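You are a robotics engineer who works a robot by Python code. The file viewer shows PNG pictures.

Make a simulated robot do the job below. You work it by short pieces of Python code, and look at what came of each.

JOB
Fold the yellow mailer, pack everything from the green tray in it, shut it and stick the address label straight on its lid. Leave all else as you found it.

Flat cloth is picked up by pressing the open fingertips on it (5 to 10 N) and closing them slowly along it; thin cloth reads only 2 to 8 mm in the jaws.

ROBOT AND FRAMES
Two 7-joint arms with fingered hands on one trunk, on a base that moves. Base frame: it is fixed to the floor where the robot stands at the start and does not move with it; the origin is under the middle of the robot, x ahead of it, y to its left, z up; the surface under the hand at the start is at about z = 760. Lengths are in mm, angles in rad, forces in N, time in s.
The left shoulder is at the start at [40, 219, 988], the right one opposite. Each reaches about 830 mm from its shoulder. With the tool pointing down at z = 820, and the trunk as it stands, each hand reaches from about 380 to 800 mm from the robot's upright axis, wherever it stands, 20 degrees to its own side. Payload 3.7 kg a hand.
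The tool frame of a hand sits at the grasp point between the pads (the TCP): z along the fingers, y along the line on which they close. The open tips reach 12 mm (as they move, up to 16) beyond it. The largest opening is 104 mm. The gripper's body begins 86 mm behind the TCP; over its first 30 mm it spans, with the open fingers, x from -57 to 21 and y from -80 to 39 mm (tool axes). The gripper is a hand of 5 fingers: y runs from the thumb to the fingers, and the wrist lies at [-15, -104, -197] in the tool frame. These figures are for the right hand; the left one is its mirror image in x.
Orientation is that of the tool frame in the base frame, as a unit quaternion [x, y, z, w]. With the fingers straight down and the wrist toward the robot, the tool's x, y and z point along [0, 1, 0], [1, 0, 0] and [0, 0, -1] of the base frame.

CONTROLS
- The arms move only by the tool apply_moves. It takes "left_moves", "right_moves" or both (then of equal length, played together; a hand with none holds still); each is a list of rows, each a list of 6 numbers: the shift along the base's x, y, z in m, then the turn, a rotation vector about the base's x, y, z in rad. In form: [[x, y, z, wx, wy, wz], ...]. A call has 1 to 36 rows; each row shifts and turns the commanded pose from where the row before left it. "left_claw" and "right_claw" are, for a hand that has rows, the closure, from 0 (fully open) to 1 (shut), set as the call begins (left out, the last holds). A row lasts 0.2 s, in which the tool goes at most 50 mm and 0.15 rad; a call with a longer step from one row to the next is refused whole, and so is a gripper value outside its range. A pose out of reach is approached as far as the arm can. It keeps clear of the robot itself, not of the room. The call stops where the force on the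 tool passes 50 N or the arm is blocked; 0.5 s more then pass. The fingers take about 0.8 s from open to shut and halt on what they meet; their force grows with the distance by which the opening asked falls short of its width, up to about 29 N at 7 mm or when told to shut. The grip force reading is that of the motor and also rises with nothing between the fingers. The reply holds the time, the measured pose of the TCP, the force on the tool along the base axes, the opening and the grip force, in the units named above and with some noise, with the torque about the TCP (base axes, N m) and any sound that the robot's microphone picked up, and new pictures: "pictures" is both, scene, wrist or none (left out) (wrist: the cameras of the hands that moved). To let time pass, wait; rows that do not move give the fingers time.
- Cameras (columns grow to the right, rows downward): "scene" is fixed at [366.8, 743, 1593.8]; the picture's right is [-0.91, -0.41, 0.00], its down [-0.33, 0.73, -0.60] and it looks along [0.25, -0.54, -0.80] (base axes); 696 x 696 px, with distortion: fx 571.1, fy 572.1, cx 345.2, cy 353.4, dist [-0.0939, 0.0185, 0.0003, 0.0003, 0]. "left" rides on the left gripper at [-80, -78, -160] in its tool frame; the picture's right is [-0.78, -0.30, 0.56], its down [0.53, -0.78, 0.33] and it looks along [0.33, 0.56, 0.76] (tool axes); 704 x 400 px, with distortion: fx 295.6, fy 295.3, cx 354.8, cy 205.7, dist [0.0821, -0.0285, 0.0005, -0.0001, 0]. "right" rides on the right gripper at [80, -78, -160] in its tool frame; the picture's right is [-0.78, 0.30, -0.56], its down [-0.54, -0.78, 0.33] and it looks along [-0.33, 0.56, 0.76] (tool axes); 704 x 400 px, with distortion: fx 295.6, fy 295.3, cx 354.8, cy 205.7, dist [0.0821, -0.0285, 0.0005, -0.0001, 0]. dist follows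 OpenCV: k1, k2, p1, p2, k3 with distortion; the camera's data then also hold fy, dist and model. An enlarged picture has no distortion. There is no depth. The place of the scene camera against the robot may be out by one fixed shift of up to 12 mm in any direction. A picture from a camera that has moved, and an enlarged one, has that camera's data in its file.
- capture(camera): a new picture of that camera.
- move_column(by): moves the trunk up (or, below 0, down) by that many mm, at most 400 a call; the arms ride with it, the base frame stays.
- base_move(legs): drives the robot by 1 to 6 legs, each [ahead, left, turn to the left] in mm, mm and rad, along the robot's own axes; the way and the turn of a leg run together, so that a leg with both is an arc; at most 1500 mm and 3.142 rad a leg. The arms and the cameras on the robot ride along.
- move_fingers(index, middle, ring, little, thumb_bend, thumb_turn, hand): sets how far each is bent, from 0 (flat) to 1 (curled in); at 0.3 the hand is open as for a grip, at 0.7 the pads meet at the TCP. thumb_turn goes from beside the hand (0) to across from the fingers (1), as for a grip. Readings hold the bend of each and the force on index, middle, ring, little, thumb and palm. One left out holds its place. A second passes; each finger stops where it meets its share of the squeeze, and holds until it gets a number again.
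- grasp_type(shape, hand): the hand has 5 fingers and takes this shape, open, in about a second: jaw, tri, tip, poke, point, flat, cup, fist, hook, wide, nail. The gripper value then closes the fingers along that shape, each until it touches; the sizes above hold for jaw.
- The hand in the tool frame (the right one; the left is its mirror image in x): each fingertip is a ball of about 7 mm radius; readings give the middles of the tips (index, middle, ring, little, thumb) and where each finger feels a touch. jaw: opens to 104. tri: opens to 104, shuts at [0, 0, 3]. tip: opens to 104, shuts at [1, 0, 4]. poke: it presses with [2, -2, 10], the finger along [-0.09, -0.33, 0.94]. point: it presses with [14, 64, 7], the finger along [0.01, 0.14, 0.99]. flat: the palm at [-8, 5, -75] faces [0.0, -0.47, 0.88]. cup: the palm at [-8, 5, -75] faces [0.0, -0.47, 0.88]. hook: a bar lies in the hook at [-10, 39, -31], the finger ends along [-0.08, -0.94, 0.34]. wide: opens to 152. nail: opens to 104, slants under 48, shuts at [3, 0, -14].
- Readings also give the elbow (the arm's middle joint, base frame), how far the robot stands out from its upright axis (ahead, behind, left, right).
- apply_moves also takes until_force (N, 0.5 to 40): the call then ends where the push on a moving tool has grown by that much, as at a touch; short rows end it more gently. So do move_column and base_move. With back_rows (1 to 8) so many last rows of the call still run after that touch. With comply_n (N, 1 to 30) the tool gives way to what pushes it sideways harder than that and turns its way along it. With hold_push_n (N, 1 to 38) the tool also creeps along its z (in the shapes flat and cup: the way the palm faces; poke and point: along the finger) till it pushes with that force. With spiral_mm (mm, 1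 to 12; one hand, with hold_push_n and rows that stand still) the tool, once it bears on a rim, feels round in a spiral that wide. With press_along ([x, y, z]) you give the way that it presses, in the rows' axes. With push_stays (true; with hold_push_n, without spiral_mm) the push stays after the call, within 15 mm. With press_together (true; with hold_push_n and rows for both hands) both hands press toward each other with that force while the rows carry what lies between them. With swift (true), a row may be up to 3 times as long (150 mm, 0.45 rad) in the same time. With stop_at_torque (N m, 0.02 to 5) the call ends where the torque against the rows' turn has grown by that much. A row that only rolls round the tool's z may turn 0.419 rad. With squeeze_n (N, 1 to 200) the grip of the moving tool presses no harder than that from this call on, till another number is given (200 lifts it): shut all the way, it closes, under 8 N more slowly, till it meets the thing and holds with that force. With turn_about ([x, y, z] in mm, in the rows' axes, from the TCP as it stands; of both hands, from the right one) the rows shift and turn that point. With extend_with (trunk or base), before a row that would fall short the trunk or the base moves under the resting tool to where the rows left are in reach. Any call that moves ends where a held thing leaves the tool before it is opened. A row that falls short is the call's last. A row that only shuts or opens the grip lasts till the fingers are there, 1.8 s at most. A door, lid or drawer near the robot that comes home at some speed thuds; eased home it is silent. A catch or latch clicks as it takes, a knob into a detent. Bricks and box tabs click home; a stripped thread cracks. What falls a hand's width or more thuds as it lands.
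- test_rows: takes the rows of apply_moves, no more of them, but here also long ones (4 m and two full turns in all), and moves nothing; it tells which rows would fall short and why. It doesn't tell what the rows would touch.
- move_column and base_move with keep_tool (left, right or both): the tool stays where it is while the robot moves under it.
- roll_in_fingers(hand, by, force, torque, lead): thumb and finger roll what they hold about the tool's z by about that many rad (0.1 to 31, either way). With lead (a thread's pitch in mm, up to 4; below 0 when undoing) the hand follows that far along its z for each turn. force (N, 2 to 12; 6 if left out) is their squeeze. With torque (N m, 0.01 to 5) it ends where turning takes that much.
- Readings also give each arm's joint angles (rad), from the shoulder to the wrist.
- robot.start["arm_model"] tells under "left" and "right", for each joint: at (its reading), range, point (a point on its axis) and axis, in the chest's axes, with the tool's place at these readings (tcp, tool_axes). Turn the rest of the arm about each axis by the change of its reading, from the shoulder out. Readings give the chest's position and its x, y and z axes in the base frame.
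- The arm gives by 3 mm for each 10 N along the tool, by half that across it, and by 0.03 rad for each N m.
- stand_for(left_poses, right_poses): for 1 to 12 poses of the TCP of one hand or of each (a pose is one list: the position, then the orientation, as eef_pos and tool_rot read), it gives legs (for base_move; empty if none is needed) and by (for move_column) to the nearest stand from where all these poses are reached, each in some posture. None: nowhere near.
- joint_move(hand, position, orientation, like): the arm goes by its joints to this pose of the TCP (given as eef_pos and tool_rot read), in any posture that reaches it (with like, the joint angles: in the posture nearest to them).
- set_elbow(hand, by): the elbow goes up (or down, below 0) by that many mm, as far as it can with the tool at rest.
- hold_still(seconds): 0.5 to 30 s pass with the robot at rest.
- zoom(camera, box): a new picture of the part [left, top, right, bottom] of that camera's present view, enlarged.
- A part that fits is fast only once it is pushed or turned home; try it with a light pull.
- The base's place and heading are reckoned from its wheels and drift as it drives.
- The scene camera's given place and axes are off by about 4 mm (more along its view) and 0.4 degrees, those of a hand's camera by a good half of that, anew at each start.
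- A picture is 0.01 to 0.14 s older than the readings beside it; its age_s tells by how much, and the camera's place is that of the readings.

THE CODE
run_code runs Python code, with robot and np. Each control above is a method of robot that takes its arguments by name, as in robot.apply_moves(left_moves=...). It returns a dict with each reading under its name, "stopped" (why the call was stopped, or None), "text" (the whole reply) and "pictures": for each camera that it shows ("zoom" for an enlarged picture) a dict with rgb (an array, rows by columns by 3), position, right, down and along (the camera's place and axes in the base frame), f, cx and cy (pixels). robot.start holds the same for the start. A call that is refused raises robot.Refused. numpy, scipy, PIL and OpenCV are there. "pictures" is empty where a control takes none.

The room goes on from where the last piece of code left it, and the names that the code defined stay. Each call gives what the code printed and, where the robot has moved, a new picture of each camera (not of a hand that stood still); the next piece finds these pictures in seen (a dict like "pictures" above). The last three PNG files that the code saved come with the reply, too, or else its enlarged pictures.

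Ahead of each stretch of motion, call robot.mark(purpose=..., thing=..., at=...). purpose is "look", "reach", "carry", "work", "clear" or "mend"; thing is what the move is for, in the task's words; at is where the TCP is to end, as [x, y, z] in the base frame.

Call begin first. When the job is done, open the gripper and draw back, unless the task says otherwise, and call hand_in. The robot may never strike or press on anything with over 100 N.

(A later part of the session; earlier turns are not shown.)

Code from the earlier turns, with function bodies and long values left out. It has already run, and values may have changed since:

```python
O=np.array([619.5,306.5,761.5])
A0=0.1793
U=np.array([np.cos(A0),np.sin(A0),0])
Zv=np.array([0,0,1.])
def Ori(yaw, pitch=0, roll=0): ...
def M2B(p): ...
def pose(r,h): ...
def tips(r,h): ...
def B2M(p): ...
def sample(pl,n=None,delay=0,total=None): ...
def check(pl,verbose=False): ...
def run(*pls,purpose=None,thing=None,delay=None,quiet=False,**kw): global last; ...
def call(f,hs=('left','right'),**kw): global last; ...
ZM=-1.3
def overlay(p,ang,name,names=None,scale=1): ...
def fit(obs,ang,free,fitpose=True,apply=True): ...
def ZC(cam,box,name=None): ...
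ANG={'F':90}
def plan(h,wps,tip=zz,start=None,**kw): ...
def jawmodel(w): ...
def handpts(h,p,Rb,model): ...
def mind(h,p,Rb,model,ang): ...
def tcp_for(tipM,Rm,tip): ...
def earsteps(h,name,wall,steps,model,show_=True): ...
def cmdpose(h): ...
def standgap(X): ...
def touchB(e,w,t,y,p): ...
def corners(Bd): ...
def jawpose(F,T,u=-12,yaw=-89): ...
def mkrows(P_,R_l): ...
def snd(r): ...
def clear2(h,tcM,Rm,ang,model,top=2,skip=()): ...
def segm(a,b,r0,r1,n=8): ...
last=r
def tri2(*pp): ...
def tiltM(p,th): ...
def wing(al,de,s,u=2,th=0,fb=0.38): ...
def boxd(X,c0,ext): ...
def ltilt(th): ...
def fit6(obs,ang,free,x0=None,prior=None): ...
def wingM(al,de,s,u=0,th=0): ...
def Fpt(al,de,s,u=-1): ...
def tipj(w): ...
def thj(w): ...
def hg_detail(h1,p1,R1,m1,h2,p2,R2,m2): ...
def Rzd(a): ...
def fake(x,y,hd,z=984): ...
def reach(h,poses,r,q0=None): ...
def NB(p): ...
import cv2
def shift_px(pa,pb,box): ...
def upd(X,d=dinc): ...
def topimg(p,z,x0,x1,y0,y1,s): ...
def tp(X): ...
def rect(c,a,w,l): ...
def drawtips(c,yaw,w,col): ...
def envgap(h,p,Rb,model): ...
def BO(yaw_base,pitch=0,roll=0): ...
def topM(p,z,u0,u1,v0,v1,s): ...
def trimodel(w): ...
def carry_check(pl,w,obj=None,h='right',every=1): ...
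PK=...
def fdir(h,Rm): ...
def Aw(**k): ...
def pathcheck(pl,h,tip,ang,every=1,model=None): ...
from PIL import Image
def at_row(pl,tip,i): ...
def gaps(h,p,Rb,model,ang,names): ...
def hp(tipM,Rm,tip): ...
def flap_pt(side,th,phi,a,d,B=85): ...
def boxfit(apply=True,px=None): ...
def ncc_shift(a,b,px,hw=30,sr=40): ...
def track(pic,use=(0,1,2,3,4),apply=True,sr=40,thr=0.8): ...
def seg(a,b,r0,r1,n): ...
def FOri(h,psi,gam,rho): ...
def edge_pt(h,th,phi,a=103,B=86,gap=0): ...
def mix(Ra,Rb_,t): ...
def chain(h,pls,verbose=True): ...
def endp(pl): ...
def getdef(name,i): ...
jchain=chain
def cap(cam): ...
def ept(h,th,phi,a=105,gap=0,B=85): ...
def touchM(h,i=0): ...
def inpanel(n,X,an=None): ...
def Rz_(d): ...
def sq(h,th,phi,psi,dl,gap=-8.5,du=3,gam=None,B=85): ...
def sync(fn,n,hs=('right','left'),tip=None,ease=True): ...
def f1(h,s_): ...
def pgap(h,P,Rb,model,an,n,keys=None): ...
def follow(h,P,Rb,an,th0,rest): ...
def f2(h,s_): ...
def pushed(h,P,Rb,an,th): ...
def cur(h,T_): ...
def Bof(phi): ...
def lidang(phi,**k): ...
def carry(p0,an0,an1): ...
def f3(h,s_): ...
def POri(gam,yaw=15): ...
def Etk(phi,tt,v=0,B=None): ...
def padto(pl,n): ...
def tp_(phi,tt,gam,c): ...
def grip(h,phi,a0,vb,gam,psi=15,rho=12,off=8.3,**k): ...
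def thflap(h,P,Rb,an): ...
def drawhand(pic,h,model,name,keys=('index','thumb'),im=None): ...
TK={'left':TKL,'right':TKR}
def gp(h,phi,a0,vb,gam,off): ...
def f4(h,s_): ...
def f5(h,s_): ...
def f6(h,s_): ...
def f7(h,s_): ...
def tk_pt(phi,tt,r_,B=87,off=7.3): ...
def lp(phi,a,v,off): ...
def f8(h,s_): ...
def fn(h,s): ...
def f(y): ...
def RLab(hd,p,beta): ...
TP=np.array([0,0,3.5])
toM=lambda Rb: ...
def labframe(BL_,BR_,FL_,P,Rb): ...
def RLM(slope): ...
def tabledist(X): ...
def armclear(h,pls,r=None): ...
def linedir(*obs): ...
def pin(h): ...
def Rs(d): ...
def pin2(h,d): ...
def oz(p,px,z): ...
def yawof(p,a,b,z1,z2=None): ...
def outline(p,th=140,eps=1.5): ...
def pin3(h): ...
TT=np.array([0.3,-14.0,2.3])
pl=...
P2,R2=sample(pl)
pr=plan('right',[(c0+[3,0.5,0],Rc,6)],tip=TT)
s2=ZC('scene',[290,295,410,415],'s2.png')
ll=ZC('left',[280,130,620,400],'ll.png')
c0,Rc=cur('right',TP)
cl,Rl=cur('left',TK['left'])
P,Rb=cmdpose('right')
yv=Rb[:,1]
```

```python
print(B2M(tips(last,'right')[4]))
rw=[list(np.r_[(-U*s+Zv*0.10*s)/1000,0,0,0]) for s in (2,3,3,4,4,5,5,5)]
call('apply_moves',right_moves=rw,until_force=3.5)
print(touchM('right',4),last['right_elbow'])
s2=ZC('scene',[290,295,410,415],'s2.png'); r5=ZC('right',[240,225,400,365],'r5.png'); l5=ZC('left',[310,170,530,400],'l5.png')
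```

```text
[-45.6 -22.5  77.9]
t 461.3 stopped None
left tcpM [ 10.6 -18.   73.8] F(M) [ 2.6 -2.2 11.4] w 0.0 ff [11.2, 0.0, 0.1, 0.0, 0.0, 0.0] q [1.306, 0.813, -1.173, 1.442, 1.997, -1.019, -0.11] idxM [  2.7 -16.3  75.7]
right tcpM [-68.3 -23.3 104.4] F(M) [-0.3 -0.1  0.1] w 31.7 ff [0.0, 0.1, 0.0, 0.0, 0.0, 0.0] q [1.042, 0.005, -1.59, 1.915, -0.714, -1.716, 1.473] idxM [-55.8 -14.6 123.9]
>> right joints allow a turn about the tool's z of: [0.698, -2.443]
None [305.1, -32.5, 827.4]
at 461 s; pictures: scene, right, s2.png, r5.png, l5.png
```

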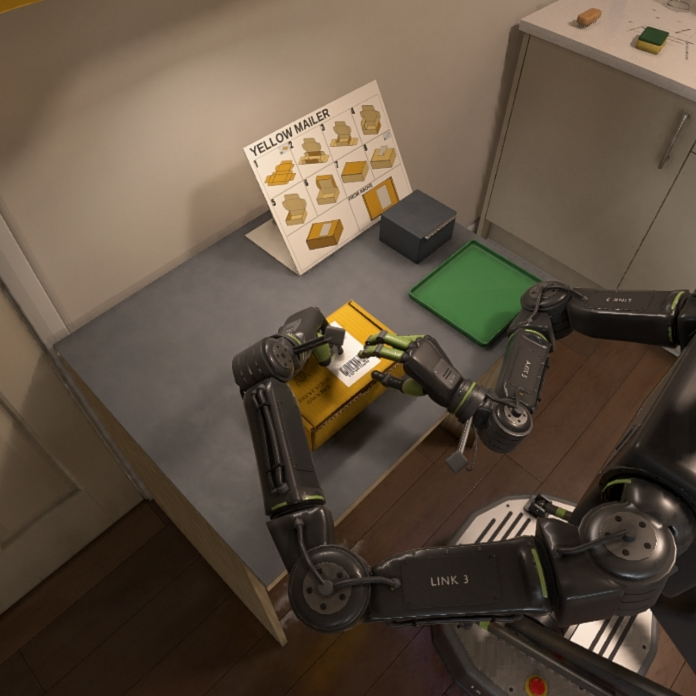

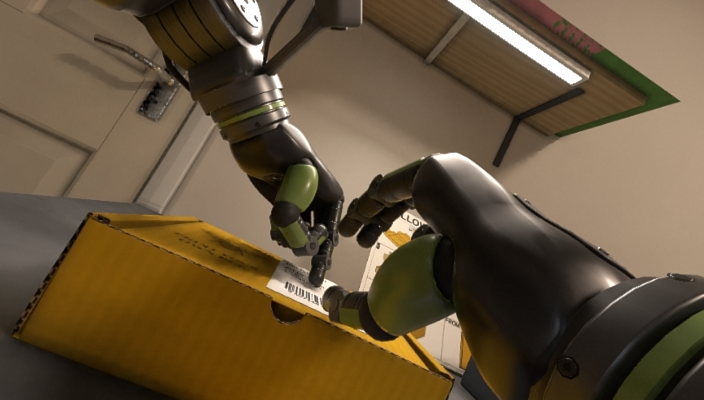

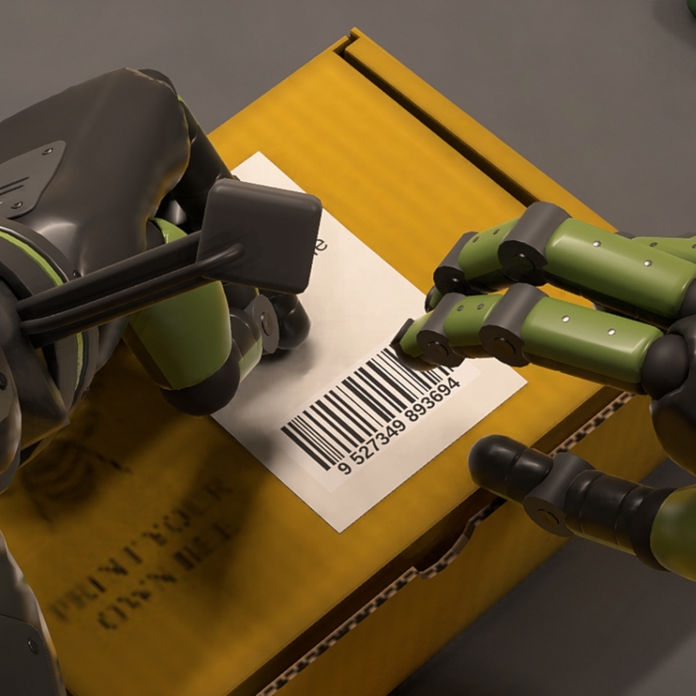

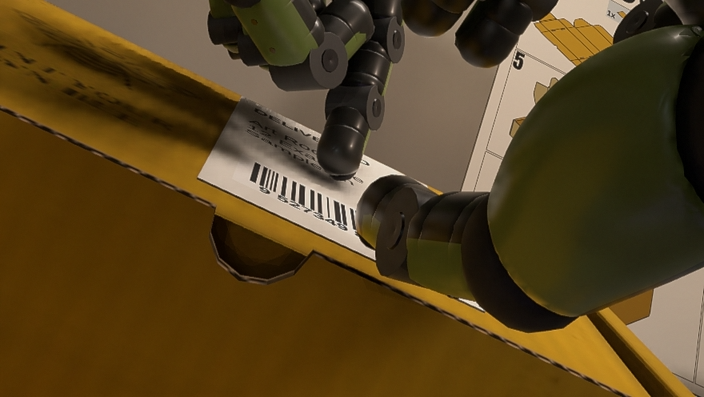

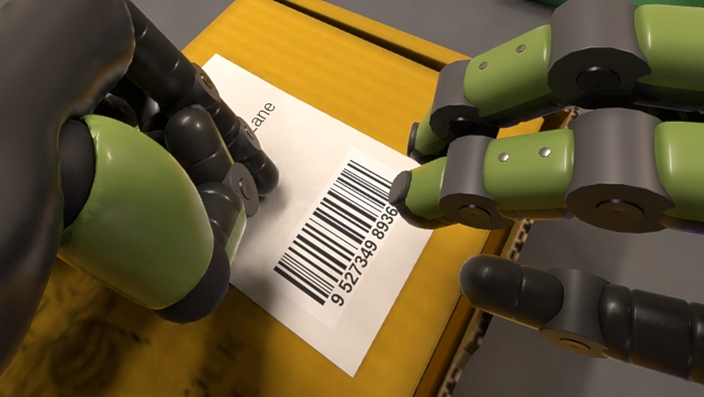

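```python
print('label right',yawof(s2,(259,152),(527,381),68.2,66.3),'front',yawof(s2,(338,533),(527,381),66.3),'left',yawof(s2,(213,417),(338,533),67.5,66.3))
cl,Rl=cur('left',TK['left']); c0,Rc=cur('right',TP); print(cl,c0)
zf=lambda u: 69.2+0.025*(u-7)
def W(u,v,sp=60): return (np.array([u,v,zf(u)]),Rl,sp)
pl1=plan('left',[W(14,-21,30),W(44,-21),W(47,-33,50),W(44,-46,50)],tip=TK['left'],spline=False)
pl2=plan('left',[W(-36,-46,65),W(-41,-40,50),W(-41,-2,55),W(-36,4,50),W(44,4,65)],tip=TK['left'],spline=False,start=endp(pl1))
print(pl1['n'],pl2['n']); jchain('left',[pl1,pl2])
for tgt,R_ in (((-120,-190,170),Ori(15,52,0)),((-110,-220,180),Ori(10,50,0)),((-135,-120,175),Ori(20,52,0))):
    pr1=plan('right',[(c0+[-28,-20,32],mix(Rc,R_,0.3),70),(c0*0.35+0.65*np.array(tgt)+[-8,0,8],mix(Rc,R_,0.7),110)],tip=TP,spline=True)
    pr2=plan('right',[(np.array(tgt,float),R_,70)],tip=TP,start=endp(pr1)); print(pr1['n'],pr2['n']); jchain('right',[pr1,pr2]); armclear('right',[pr1,pr2])
```

```text
label right (array([ 59.5, -58.3,  68.2]), array([-55.4, -57.4,  66.3]), -0.49) front (array([-55.9,  18.5,  66.3]), array([-55.4, -57.4,  66.3]), 0.37) left (array([-3.3, 17.7, 67.5]), array([-55.9,  18.5,  66.3]), -0.81)
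[  6.1 -21.   63.9] [-64.9 -20.2 102.4]
7 18
left q [ 1.2  0.6 -1.   1.2  1.8 -1.1 -0.1] worst [0.8 5. ] err 0.0 elbow [463. 535. 913.]
left q [ 1.2  0.6 -0.8  1.2  1.8 -1.3 -0.2] worst [0.7 5. ] err 0.0 elbow [457. 543. 898.]
9 5
right q [ 0.6  0.1 -1.1  2.4 -0.7 -1.6  0.7] worst [0.1 3. ] err 0.0 elbow [208. -26. 726.]
right q [ 0.5  0.1 -0.8  2.5 -0.6 -1.6  0.4] worst [0. 3.] err 43.0 elbow [184. -15. 710.]
[(67, 821), (65, 816), (62, 812), (61, 807), (59, 802), (58, 797), (58, 791), (59, 785), (62, 779), (66, 774)] [ 0.8  0.2 -1.2  2.4 -0.6 -1.7  0.9] [248. -71. 774.] [242. 168. 944.]
[(70, 768), (74, 764), (77, 761), (81, 758), (84, 756), (88, 754)] [ 0.7  0.2 -1.   2.5 -0.5 -1.8  0.7] [220. -81. 754.] [244. 123. 963.]
10 6
right q [ 0.5  0.  -1.   2.5 -0.7 -1.6  0.6] worst [0.1 3. ] err 0.0 elbow [203.  -9. 720.]
right q [ 0.5 -0.  -0.7  2.5 -0.6 -1.7  0.3] worst [0. 3.] err 45.9 elbow [193.   8. 712.]
[(67, 821), (65, 816), (62, 811), (61, 806), (60, 801), (59, 796), (59, 790), (60, 783), (63, 776), (67, 770), (72, 765)] [ 0.8  0.1 -1.1  2.5 -0.6 -1.8  0.8] [243. -62. 765.] [242. 161. 956.]
[(77, 760), (81, 756), (85, 753), (88, 750), (91, 748), (93, 746), (95, 744)] [ 0.7  0.1 -0.8  2.5 -0.5 -1.8  0.5] [220. -58. 744.] [250. 111. 982.]
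7 4
right q [ 0.7  0.  -1.2  2.4 -0.7 -1.6  0.8] worst [0.2 3. ] err 0.0 elbow [239. -14. 747.]
right q [ 0.6 -0.1 -1.   2.5 -0.6 -1.7  0.5] worst [0. 3.] err 0.0 elbow [221.  11. 730.]
[(67, 821), (65, 817), (63, 813), (61, 809), (59, 805), (58, 801), (57, 797), (57, 792)] [ 0.9  0.1 -1.3  2.4 -0.6 -1.8  1. ] [274. -48. 792.] [249. 200. 947.]
[(58, 787), (60, 783), (61, 780), (62, 777), (64, 775)] [ 0.8  0.1 -1.1  2.5 -0.5 -1.8  0.8] [261. -41. 775.] [223. 166. 979.]
at 461 s; pictures: scene
```

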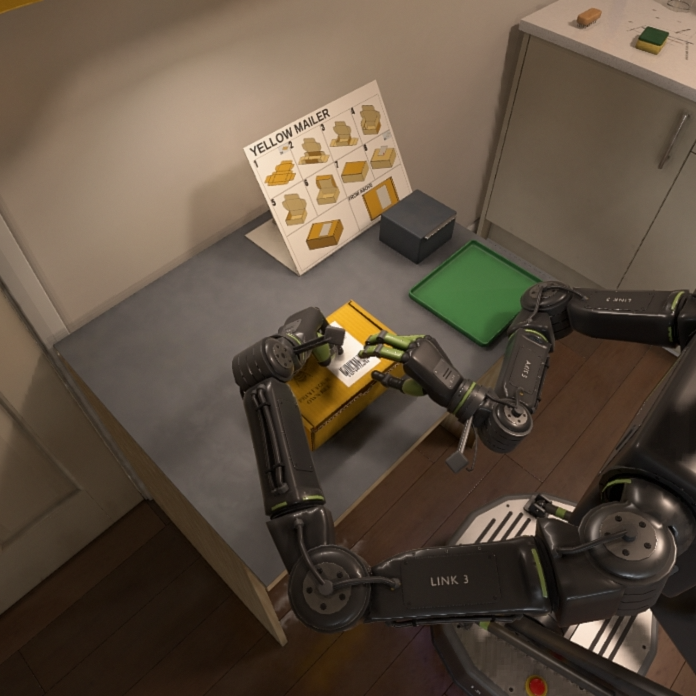

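```python
for tgt,R_ in (((-50,-235,160),Ori(26,56,0)),((-35,-250,160),Ori(22,58,0))):
    pr1=plan('right',[(c0+[-12,-28,30],mix(Rc,R_,0.25),80),(np.array([-68,-125,152.]),mix(Rc,R_,0.65),130)],tip=TP,spline=True)
    pr2=plan('right',[(np.array(tgt,float),R_,100)],tip=TP,start=endp(pr1)); print(pr1['n'],pr2['n']); jchain('right',[pr1,pr2]); armclear('right',[pr1,pr2])
    P1,R1=sample(pr1); P2,R2=sample(pl1,pr1['n']); print([float(hg_detail('right',a,b.as_matrix(),trimodel(32),'left',c,d.as_matrix(),PK)[0]) for a,b,c,d in zip(P1,R1,P2,R2)],[mind('right',a,b.as_matrix(),trimodel(32),ANG)[:11] for a,b in zip(P1,R1)])
    print(mind('right',*endp(pr1),trimodel(104),ANG),envgap('right',*endp(pr2),trimodel(104)),hg_detail('right',*endp(pr2),trimodel(104),'left',*hp([-41,-46,70],Rl,TK['left']),PK)[0])
```

```text
7 7
right q [ 0.8  0.3 -1.1  2.4 -0.5 -1.4  1. ] worst [0.1 3. ] err 0.0 elbow [ 224. -115.  777.]
right q [ 0.7  0.8 -0.8  2.5 -0.1 -1.1  1.1] worst [0. 3.] err 2.0 elbow [ 125. -222.  818.]
[(67, 821), (65, 818), (64, 816), (63, 814), (63, 814), (66, 816), (71, 819), (75, 821)] [ 1.   0.4 -1.3  2.4 -0.5 -1.5  1.2] [ 245. -141.  821.] [280. 130. 929.]
[(74, 818), (78, 820), (87, 824), (98, 830), (111, 838), (127, 848), (145, 859), (158, 867)] [ 0.9  0.9 -1.1  2.5 -0.2 -1.1  1.3] [ 130. -247.  867.] [259.   4. 948.]
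[44.3, 56.8, 72.2, 91.6, 110.6, 123.1, 132.5, 134.6] ['thumb/F 7 t', 'thumb/F 16 ', 'thumb/F 27 ', 'thumb/F 37 ', 'thumb/F 47 ', 'thumb/F 53 ', 'thumb/oR 55', 'thumb/oR 58']
thumb/oR 37 thumb/F 37 thumb/eFR 38 table 106 tray 90 items 83 disp 187 label 173 stand 321 178.0
7 7
right q [ 0.8  0.3 -1.1  2.4 -0.6 -1.4  1. ] worst [0.2 3. ] err 0.0 elbow [ 224. -102.  768.]
right q [ 0.6  0.8 -0.8  2.5 -0.2 -1.1  1.1] worst [0. 3.] err 0.0 elbow [ 119. -217.  808.]
[(67, 821), (65, 818), (63, 815), (62, 813), (62, 812), (63, 811), (67, 813), (70, 813)] [ 0.9  0.3 -1.3  2.4 -0.5 -1.5  1.2] [ 248. -130.  813.] [280. 140. 924.]
[(69, 810), (74, 811), (82, 815), (93, 822), (107, 830), (124, 840), (143, 851), (157, 860)] [ 0.9  0.9 -1.   2.5 -0.2 -1.1  1.3] [ 125. -246.  860.] [264.   0. 940.]
[44.3, 56.9, 72.3, 91.8, 110.9, 123.4, 132.9, 135.1] ['thumb/F 7 t', 'thumb/F 16 ', 'thumb/F 27 ', 'thumb/F 37 ', 'thumb/F 47 ', 'thumb/F 53 ', 'thumb/oR 55', 'thumb/oR 58']
thumb/oR 35 thumb/F 35 thumb/eFR 37 table 104 tray 88 items 81 disp 168 label 153 stand 310 194.1
at 461 s; pictures: scene
```

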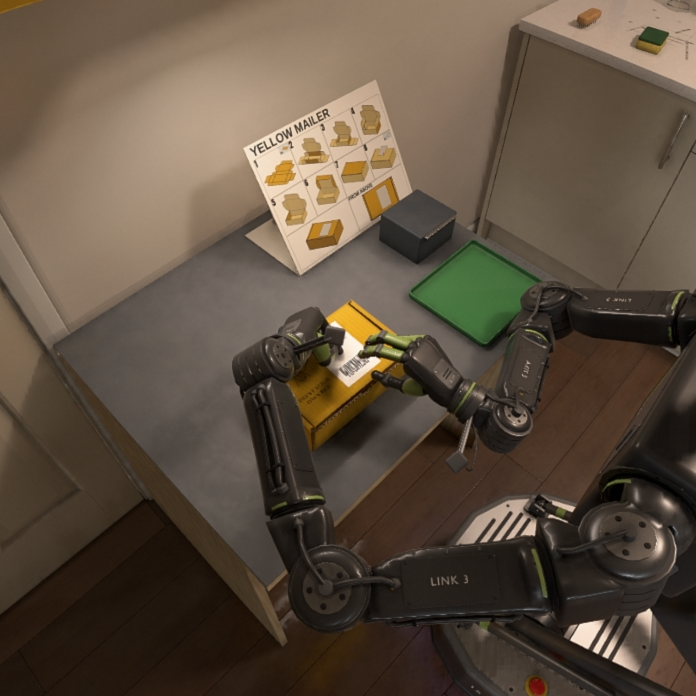

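```python
R_=Ori(26,58,0); tgt=np.array([-15,-250,158.])
pr1=plan('right',[(c0+[-8,-28,30],mix(Rc,R_,0.25),80),(np.array([-54,-125,150.]),mix(Rc,R_,0.65),130)],tip=TP,spline=True)
n=max(pr1['n'],pl1['n'],8); pr1['n']=n; pl1['n']=n
run(pl1,pr1,purpose='work',thing='address label')
print(touchM('left'),last['right_elbow'])
s2=ZC('scene',[290,295,410,415],'s2.png'); l5=ZC('left',[250,150,530,400],'l5.png')
```

```text
t 463.6 stopped None
left tcpM [ 46.2 -43.2  75.5] F(M) [-0.4  1.9  3.7] w 0.0 ff [3.6, 0.0, 0.0, 0.0, 0.1, 0.0] q [1.353, 0.67, -1.201, 1.267, 1.986, -1.04, -0.14] idxM [ 38.3 -41.6  77.4]
right tcpM [ -56.2 -127.5  154.1] F(M) [ 0.1 -0.6  0.2] w 31.7 ff [0.0, 0.1, 0.0, 0.1, 0.1, 0.0] q [1.141, 0.433, -1.44, 2.327, -0.438, -1.532, 1.382] idxM [ -44.2 -115.9  172.4]
>> left joints allow a turn about the tool's z of: [0.873, -2.443]
>> right joints allow a turn about the tool's z of: [1.222, -3.142]
[ 38.7 -40.9  69. ] [264.5, -159.6, 868.1]
at 464 s; pictures: scene, right, left, s2.png, l5.png
```

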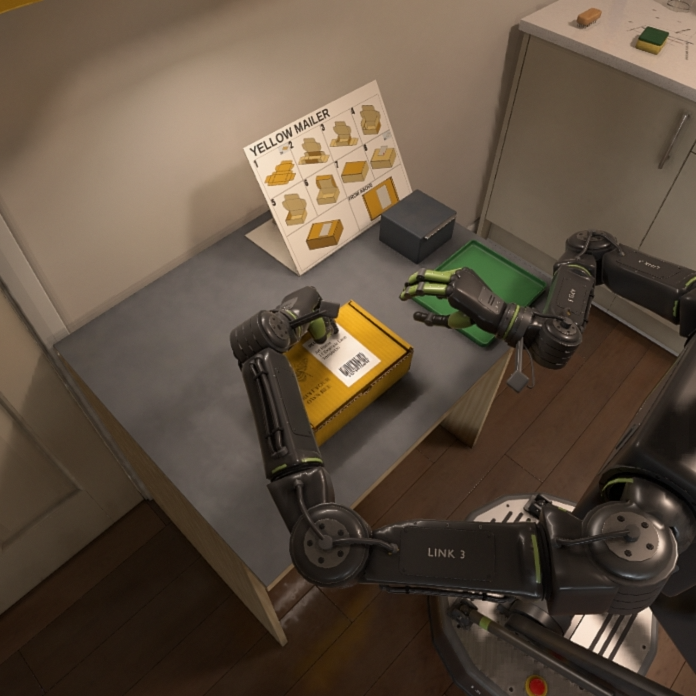

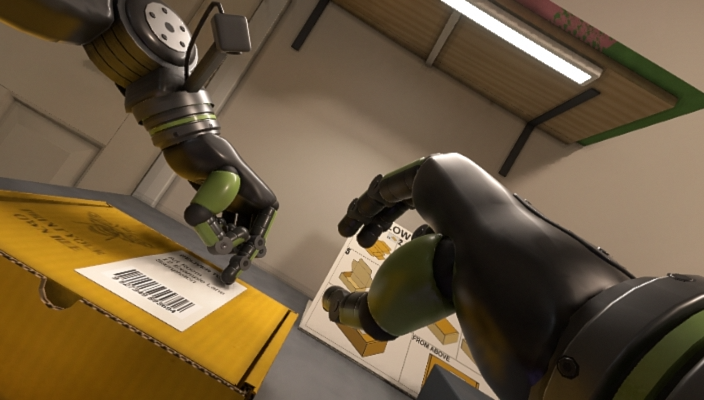

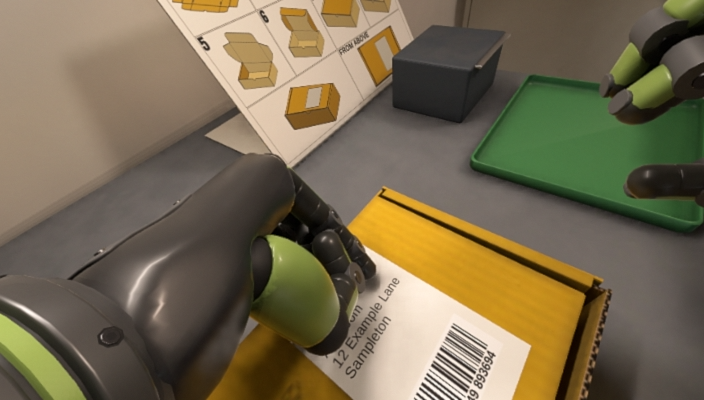

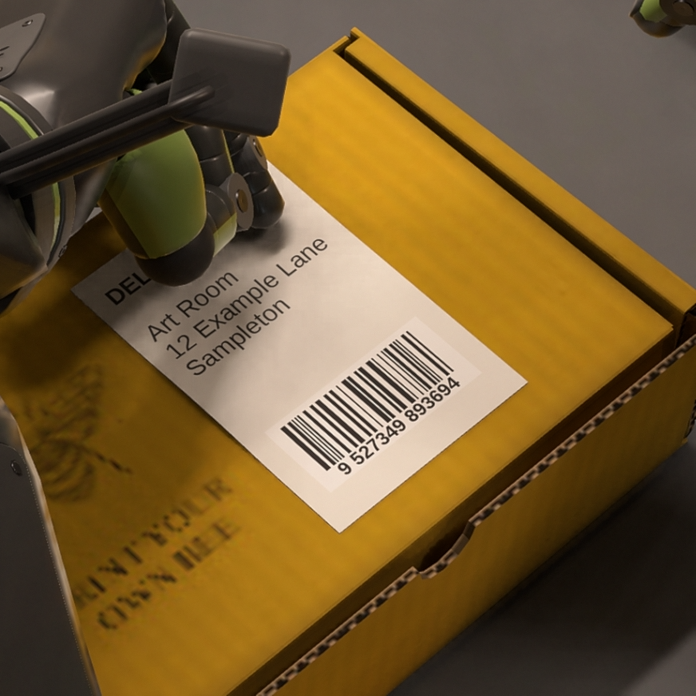

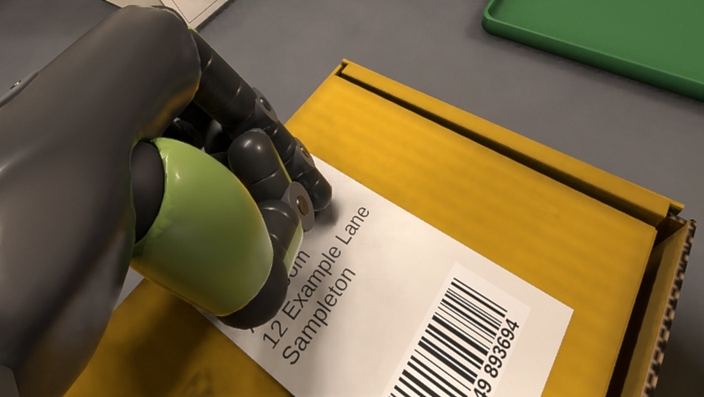

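```python
def W(u,v,dz,sp=60): return (np.array([u,v,zf(u)+dz]),Rl,sp)
pl2=plan('left',[W(44,-48,-3.2,12),W(25,-47,-1.8,45),W(-36,-47,-1.2,65),W(-41,-40,-1.2,50),W(-41,-2,-1.2,55),W(-34,3,-2,50),W(40,3,-3.2,65),W(47,-3,-3.2,50),W(47,-24,-3.2,50)],tip=TK['left'],spline=False); print(pl2['n'])
pr2=plan('right',[(tgt,R_,90)],tip=TP)
run(pl2,padto(pr2,pl2['n']),purpose='work',thing='address label',right_claw=0.0)
print(touchM('left'),last['right_elbow'])
s2=ZC('scene',[290,295,410,415],'s2.png'); l5=ZC('left',[250,150,600,400],'l5.png')
```

```text
24
t 468.8 stopped None
left tcpM [ 49.8 -19.5  71.1] F(M) [-0.8  3.7  9.8] w 0.0 ff [13.5, 0.0, 0.0, 0.0, 0.0, 0.0] q [1.342, 0.686, -1.183, 1.215, 2.011, -1.08, -0.211] idxM [ 41.1 -16.7  73.9]
right tcpM [ -18.2 -252.2  160.8] F(M) [-0.5 -0.4  0.2] w 95.6 ff [0.0, 0.0, 0.1, 0.1, 0.1, 0.0] q [1.168, 1.019, -1.346, 2.412, -0.281, -0.998, 1.543] idxM [   8.7 -230.6  207.3]
>> left joints allow a turn about the tool's z of: [0.873, -2.443]
>> right joints allow a turn about the tool's z of: [1.571, -5.585]
[ 41.8 -16.3  64.8] [123.3, -269.7, 923.8]
at 471 s; pictures: scene, right, left, s2.png, l5.png
```

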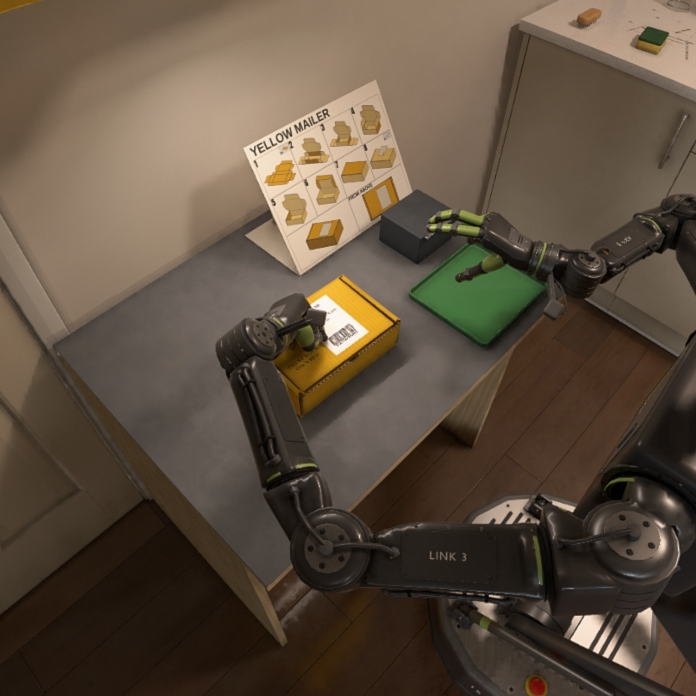

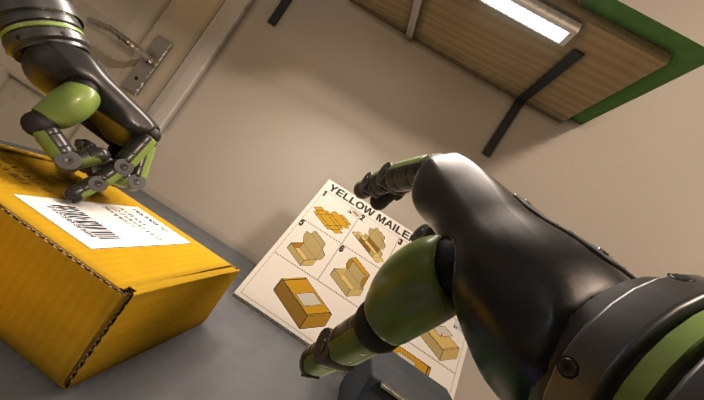

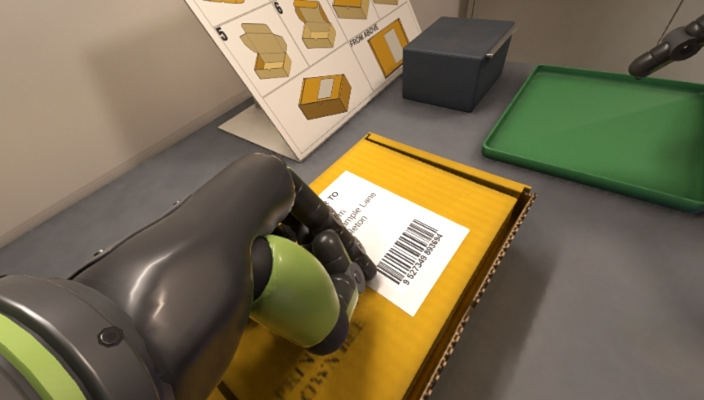

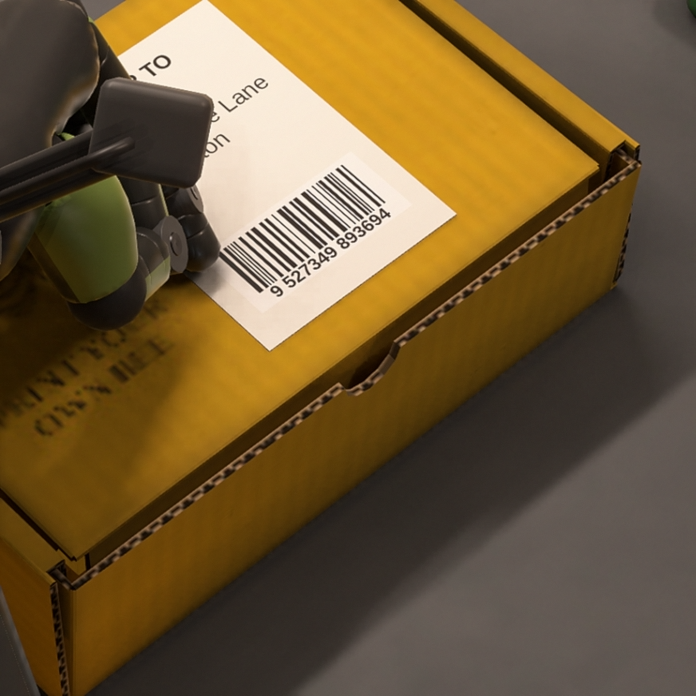

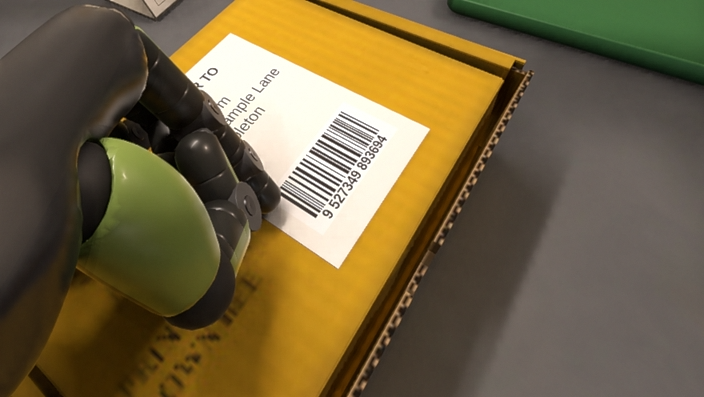

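```python
sa=ZC('scene',[255,255,425,425],'sa.png'); ra=ZC('right',[0,130,260,400],'ra.png')
obs=[(s2,'oL',(-75.4,183.5),ZM,(54,575)),(s2,'lid',(286.6,105.1),ZM,(77,558)),(s2,'oR',(-75.4,-183.5),ZM,(638,147)),(s2,'lid',(286.6,-105.1),ZM,(598,163)),(l5,'lid',(286.6,-105.1),ZM,(504,78)),(l5,'oR',(-75.4,-183.5),ZM,(525,61))]
an=dict(ANG); an['lid']=91.2
y=fit(obs,an,[],True,True)
print('tip',B2M(tips(last,'left')[0]),touchM('left'))
print('label FL',oz(s2,(270,350),66.3),'FR',oz(s2,(456,214),66.3),'BR',oz(s2,(206,1),68.2))
Xc=np.array([M2B(np.array([u,v,z])) for u in (76,) for v in (-116,0,116) for z in (0,68)]); print('stand gap',standgap(np.c_[Xc,np.zeros(6)]),O,np.degrees(A0))
overlay(sa,an,'a.png',['lid','F','oL','oR'],1)
```

```text
shift(M) [ 60.5 -30.1   0. ] turn deg -0.7 {} res mm [ 0.6  0.6 -1.1 -0.2 -0.8 -0.6  0.7  0.4  0.2 -0.4  0.3 -0.3]
tip [-19.5  13.2  73.9] [-18.8  13.6  64.8]
label FL [-57.2  18.5  66.3] FR [-57.4 -56.6  66.3] BR [ 56.4 -57.3  68.2]
stand gap 86.30544877968626 [661.  182.3 762.6] -22.889629616036746
at 474 s; pictures: sa.png, ra.png, a.png
```

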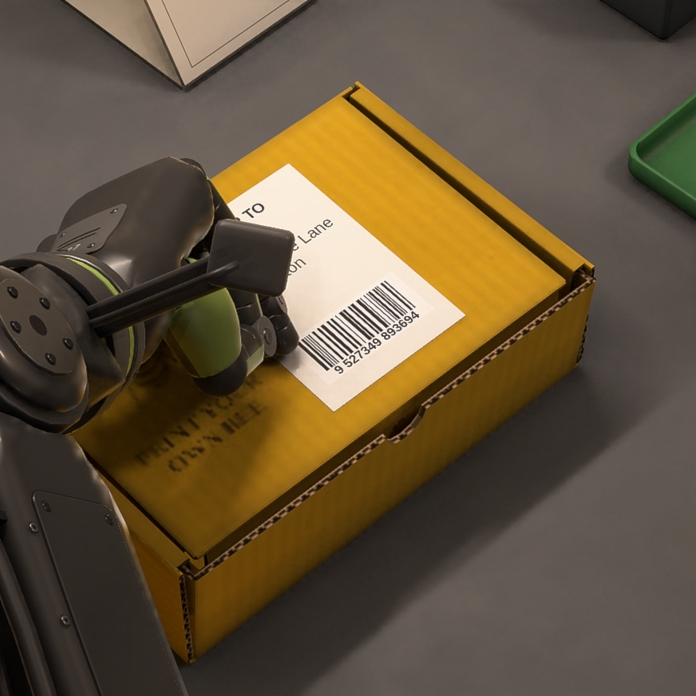

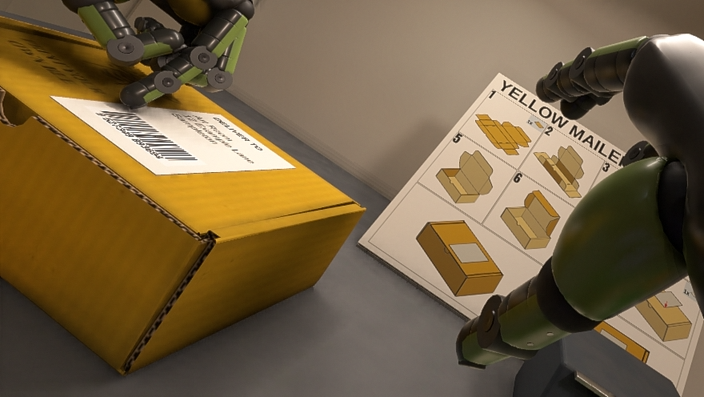

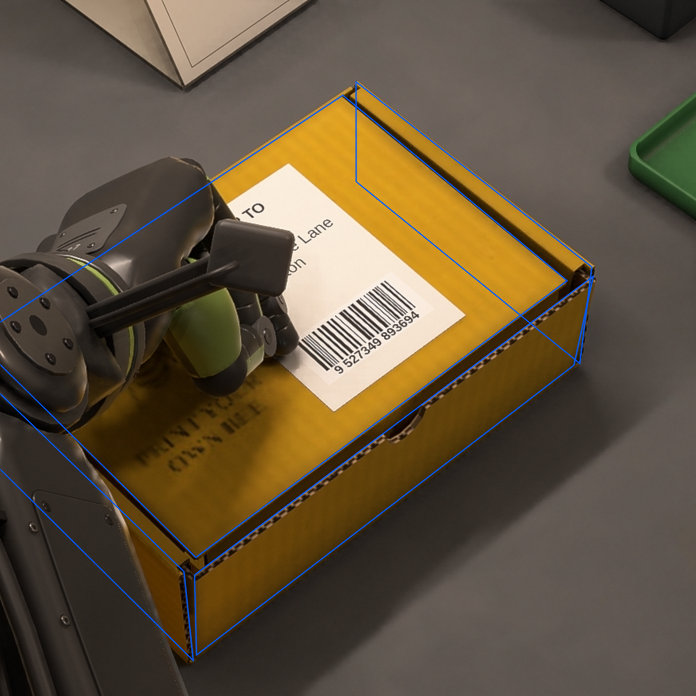

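```python
ANG['lid']=90.6
cl,Rl=cur('left',TK['left']); print(cl)
def dab(fr,u,v,start=None):
    z=68.3+0.025*(u-7); a=np.array(fr[:2]); b=np.array([u,v])
    return plan('left',[(np.r_[a+0.12*(b-a),81.5],Rl,45),(np.r_[a+0.85*(b-a),83.],Rl,60),(np.r_[b,76.],Rl,35),(np.r_[b,z],Rl,20)],tip=TK['left'],spline=True,start=start)
d1=dab(cl+[-3,4,0],2,5); d2=dab((2,5),39,5,endp(d1)); d3=dab((39,5),39,-20,endp(d2))
for d_ in (d1,d2,d3):
    P2,R2=sample(d_); print([B2M(p+r.as_matrix()@TK['left']).round(0).tolist() for p,r in zip(P2,R2)],envgap('left',*endp(d_),PK)[-10:])
for d_ in (d1,d2,d3):
    run(d_,purpose='work',thing='address label'); print(touchM('left'))
    if last['stopped'] or last['left_finger forces'][0]<4: break
sa=ZC('scene',[255,255,425,425],'sa.png')
```

```text
[-14.    7.1  62.9]
[[-14.0, 7.0, 63.0], [-16.0, 9.0, 71.0], [-16.0, 11.0, 79.0], [-8.0, 8.0, 85.0], [0.0, 6.0, 82.0], [2.0, 5.0, 76.0], [2.0, 5.0, 72.0], [2.0, 5.0, 68.0]]  stand 144
[[2.0, 5.0, 68.0], [4.0, 5.0, 76.0], [8.0, 5.0, 83.0], [18.0, 5.0, 87.0], [29.0, 5.0, 85.0], [36.0, 5.0, 81.0], [39.0, 5.0, 76.0], [39.0, 5.0, 73.0], [39.0, 5.0, 69.0]]  stand 112
[[39.0, 5.0, 69.0], [39.0, 4.0, 77.0], [39.0, -1.0, 84.0], [39.0, -11.0, 85.0], [39.0, -18.0, 81.0], [39.0, -20.0, 76.0], [39.0, -20.0, 73.0], [39.0, -20.0, 69.0]]  stand 113
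t 478.2 stopped None
left tcpM [ 4.   6.  75.4] F(M) [ 0.3 -1.3  8.6] w 0.0 ff [8.5, 0.0, 0.0, 0.0, 0.0, 0.0] q [1.353, 0.63, -1.166, 1.126, 2.007, -1.108, -0.241] idxM [ 1.6  3.1 74.1]
>> left joints allow a turn about the tool's z of: [0.698, -2.269]
[ 6.7  0.8 65.6]
t 480.8 stopped None
left tcpM [42.3  7.8 76.1] F(M) [-1.2  0.1  7.6] w 0.0 ff [7.5, 0.1, 0.0, 0.0, 0.1, 0.1] q [1.396, 0.478, -1.138, 0.829, 2.005, -1.192, -0.37] idxM [37.6  6.4 75.7]
>> left joints allow a turn about the tool's z of: [0.349, -1.92]
[42.4  5.8 67.1]
t 482.8 stopped None
left tcpM [ 41.1 -18.6  77.3] F(M) [ 0.1 -0.5  6.7] w 0.0 ff [6.9, 0.0, 0.1, 0.1, 0.1, 0.0] q [1.421, 0.464, -1.203, 0.878, 2.032, -1.134, -0.318] idxM [ 39.9 -21.9  76.9]
>> left joints allow a turn about the tool's z of: [0.349, -1.92]
[ 42.2 -22.6  68.1]
at 484 s; pictures: scene, left, sa.png
```

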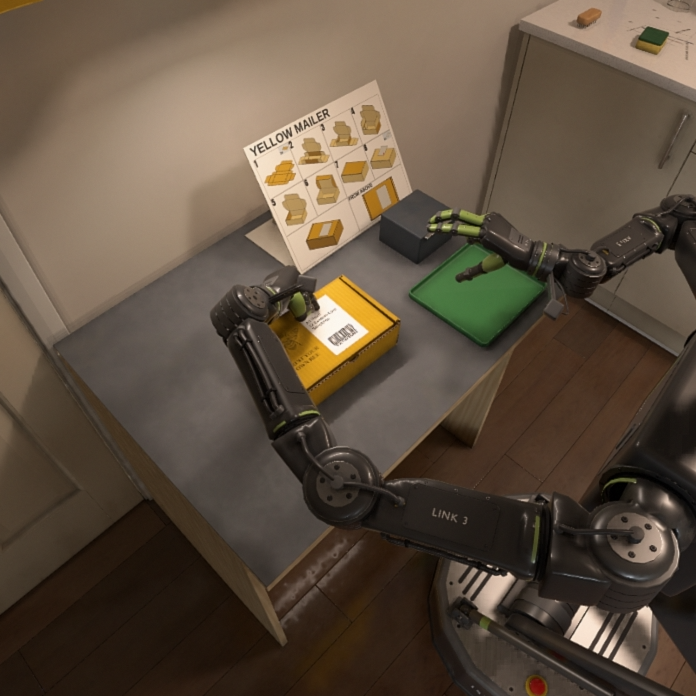

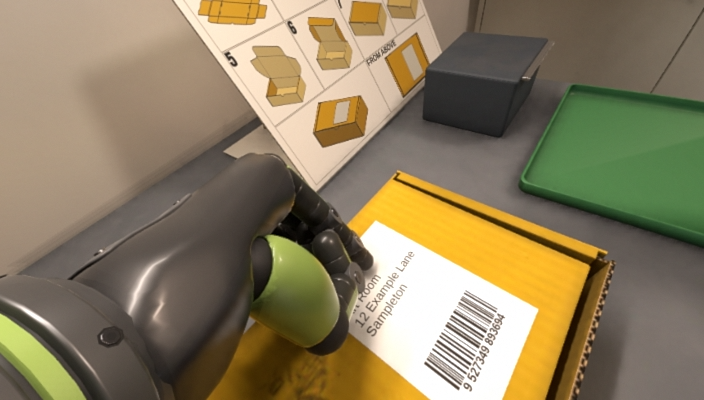

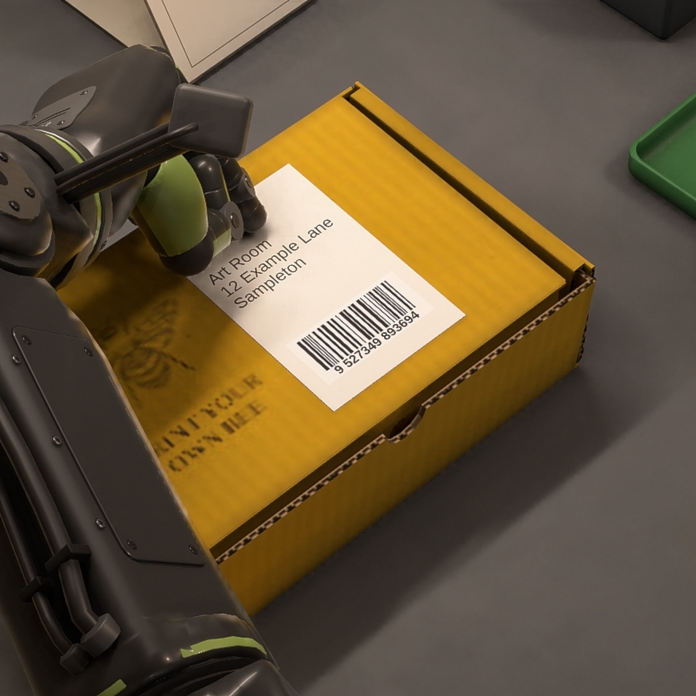

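```python
cl,Rl=cur('left',TK['left'])
pl=plan('left',[(cl+[-2,3,26],Rl,60),(np.array([-20,85,150.]),Rl,160),(np.array([-85,215,175.]),Rl,160)],tip=TK['left'],spline=True); check(pl)
P2,R2=sample(pl); print([mind('left',p,r.as_matrix(),PK,ANG)[:13] for p,r in zip(P2,R2)],envgap('left',*endp(pl),jawmodel(104)))
run(pl,purpose='clear',thing='yellow mailer')
call('grasp_type',hs=('left',),shape='jaw',hand='left')
r_=robot.hold_still(seconds=2); print(r_['left_grip_width'],r_['right_grip_width'])
sa=ZC('scene',[235,255,425,445],'sa.png'); ra=ZC('right',[0,110,260,400],'ra.png'); l1=cap('left')
Image.fromarray(cv2.resize(l1['rgb'],None,fx=1.5,fy=1.5,interpolation=cv2.INTER_CUBIC)).save('l1.png')
```

```text
(cmdpose implausible 8 mm 4.1 deg: using measured)
  (cmdpose implausible 8 mm 4.0 deg: using measured)
left rows 13 margin 0.35 err 0.0 elbow z 947
every row is in reach
left fingertips at the last pose, as now bent (base frame): [[664.0, 421.0, 933.0], [692.0, 442.0, 968.0], [706.0, 454.0, 966.0], [717.0, 463.0, 965.0], [679.0, 433.0, 970.0]]
['index/lid 3 c', 'index/lid 13 ', 'index/lid 24 ', 'index/lid 37 ', 'index/lid 55 ', 'index/lid 67 ', 'index/lid 73 ', 'index/lid 77 ', 'index/bL 78 i', 'index/oL 84 i', 'index/bL 96 i', 'index/bL 113 ', 'index/oL 131 ', 'index/oL 140 '] table 160 tray 418 items 425 disp 486 label 505 stand 234
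t 490.2 stopped None
left tcpM [-81.7 220.5 170.1] F(M) [ 0.6 -0.5 -0.3] w 0.0 ff [0.0, 0.1, 0.1, 0.0, 0.1, 0.0] q [1.504, 0.976, -1.065, 0.981, 2.162, -1.58, -0.447] idxM [-83.9 216.3 169.8]
>> left joints allow a turn about the tool's z of: [0.524, -2.443]
t 491.5 stopped None
left tcpM [-81.7 220.  169.9] F(M) [ 1.  -0.  -0.1] w 96.6 ff [0.1, 0.1, 0.0, 0.1, 0.1, 0.0] q [1.504, 0.976, -1.065, 0.981, 2.162, -1.58, -0.445] idxM [-42.  183.6 176.8]
102.8 95.6
at 497 s; pictures: scene, left, sa.png, ra.png, l1.png
```

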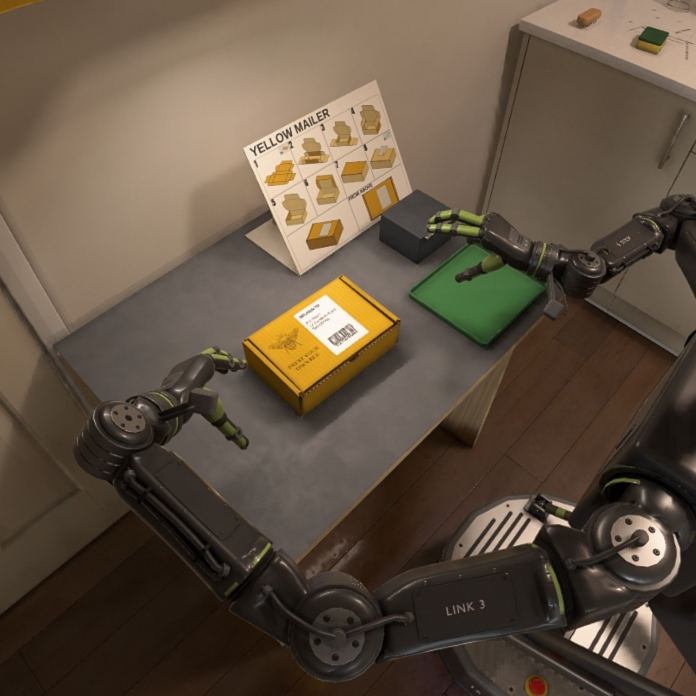

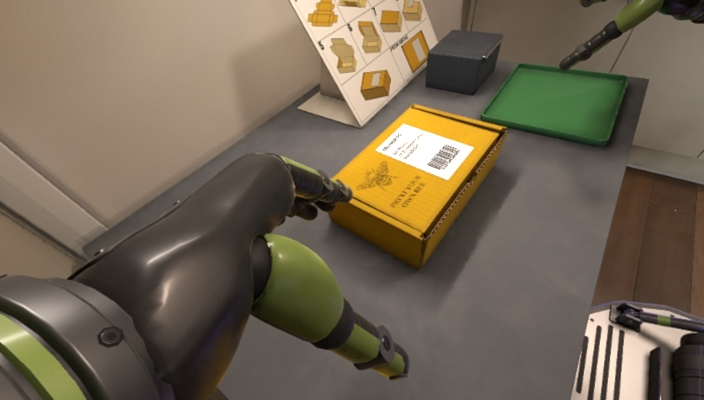

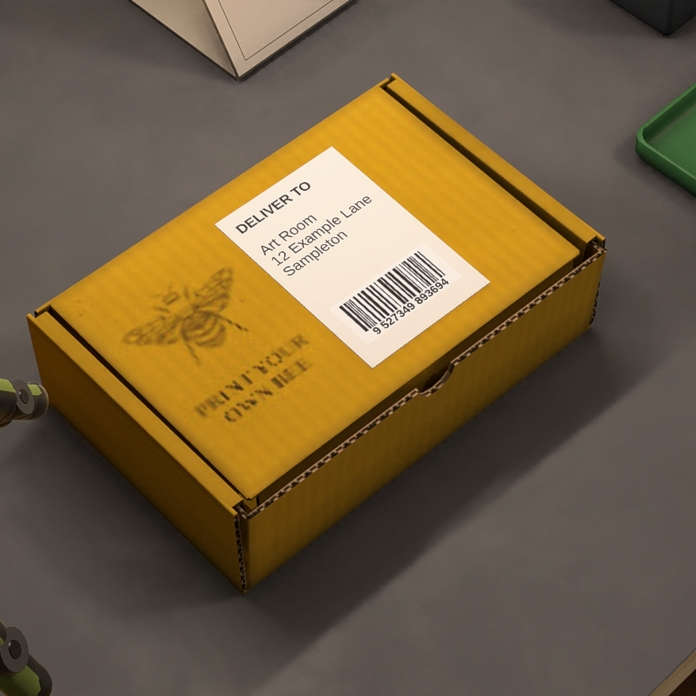

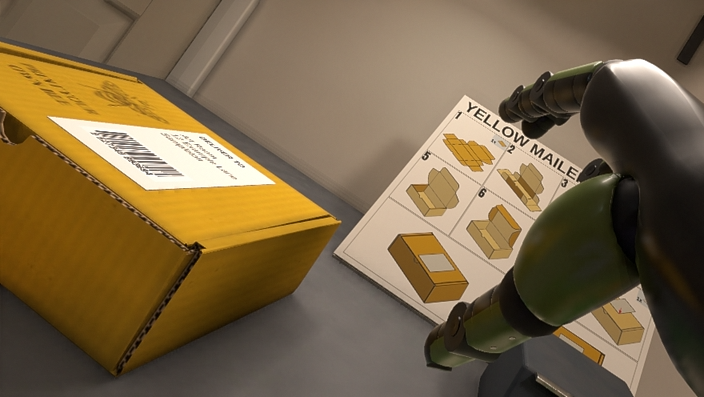

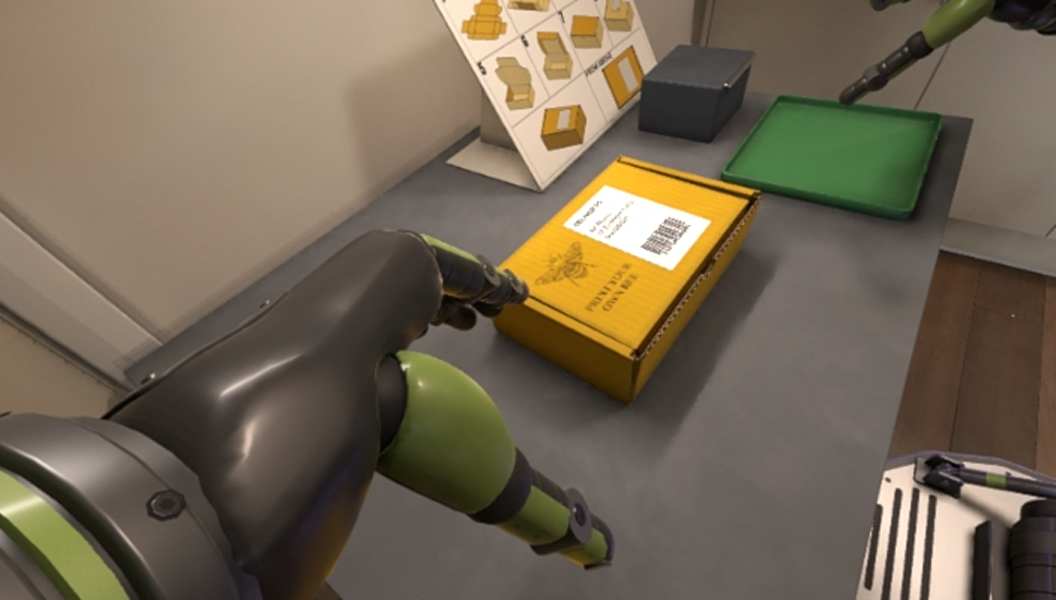

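```python
lid4=np.array([(381,87),(580,257),(248,498),(49,307)],np.float32)  # BR FR FL BL
H=cv2.getPerspectiveTransform(lid4,np.array([(72.2,-105.1),(-72.2,-105.1),(-72.2,105.1),(72.2,105.1)],np.float32))
L=cv2.perspectiveTransform(np.array([[(332,147),(489,282),(373,368),(215,222)]],np.float32),H)[0]; print(L.round(1),'centre',L.mean(0).round(1))
print('turn',[round(float((np.degrees(np.arctan2(*(L[i]-L[(i+1)%4])[::-1]))+45)%90-45),2) for i in range(4)])
obs=[(sa,'oL',(-75.4,183.5),ZM,(235,510)),(sa,'oL',(-75.4,115.1),ZM,(244,592)),(sa,'oL',(75.4,183.5),ZM,(28,316)),(sa,'lid',(286.6,105.1),ZM,(248,498)),(sa,'oR',(75.4,-183.5),ZM,(393,74)),(sa,'lid',(286.6,-105.1),ZM,(580,257)),(sa,'oR',(-75.4,-183.5),ZM,(604,239))]
y=fit(obs,dict(ANG),['lid'],True,False); print('lid tilt',180-ANG['B']-y[3])
a=robot.start['pictures']['scene']['rgb']; b=robot.capture(camera='scene')['pictures']['scene']['rgb']
Image.fromarray(np.hstack([a,b])).save('cmp.png')
l6=ZC('left',[320,90,520,280],'l6.png')
```

```text
[[ 58.7 -60.5]
 [-54.2 -61.5]
 [-55.4  14.3]
 [ 60.3  13.4]] centre [  2.3 -23.6]
turn [0.48, 0.91, -0.41, -1.17]
shift(M) [-0.5  0.8  0. ] turn deg -0.21 {'lid': 91.7} res mm [ 0.5  1.   0.2 -0.1  1.2 -2.  -0.5  1.4 -0.5  0.2 -0.1 -1.2 -0.9  0.8]
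lid tilt -2.4324573086564243
at 500 s; pictures: cmp.png, l6.png
```

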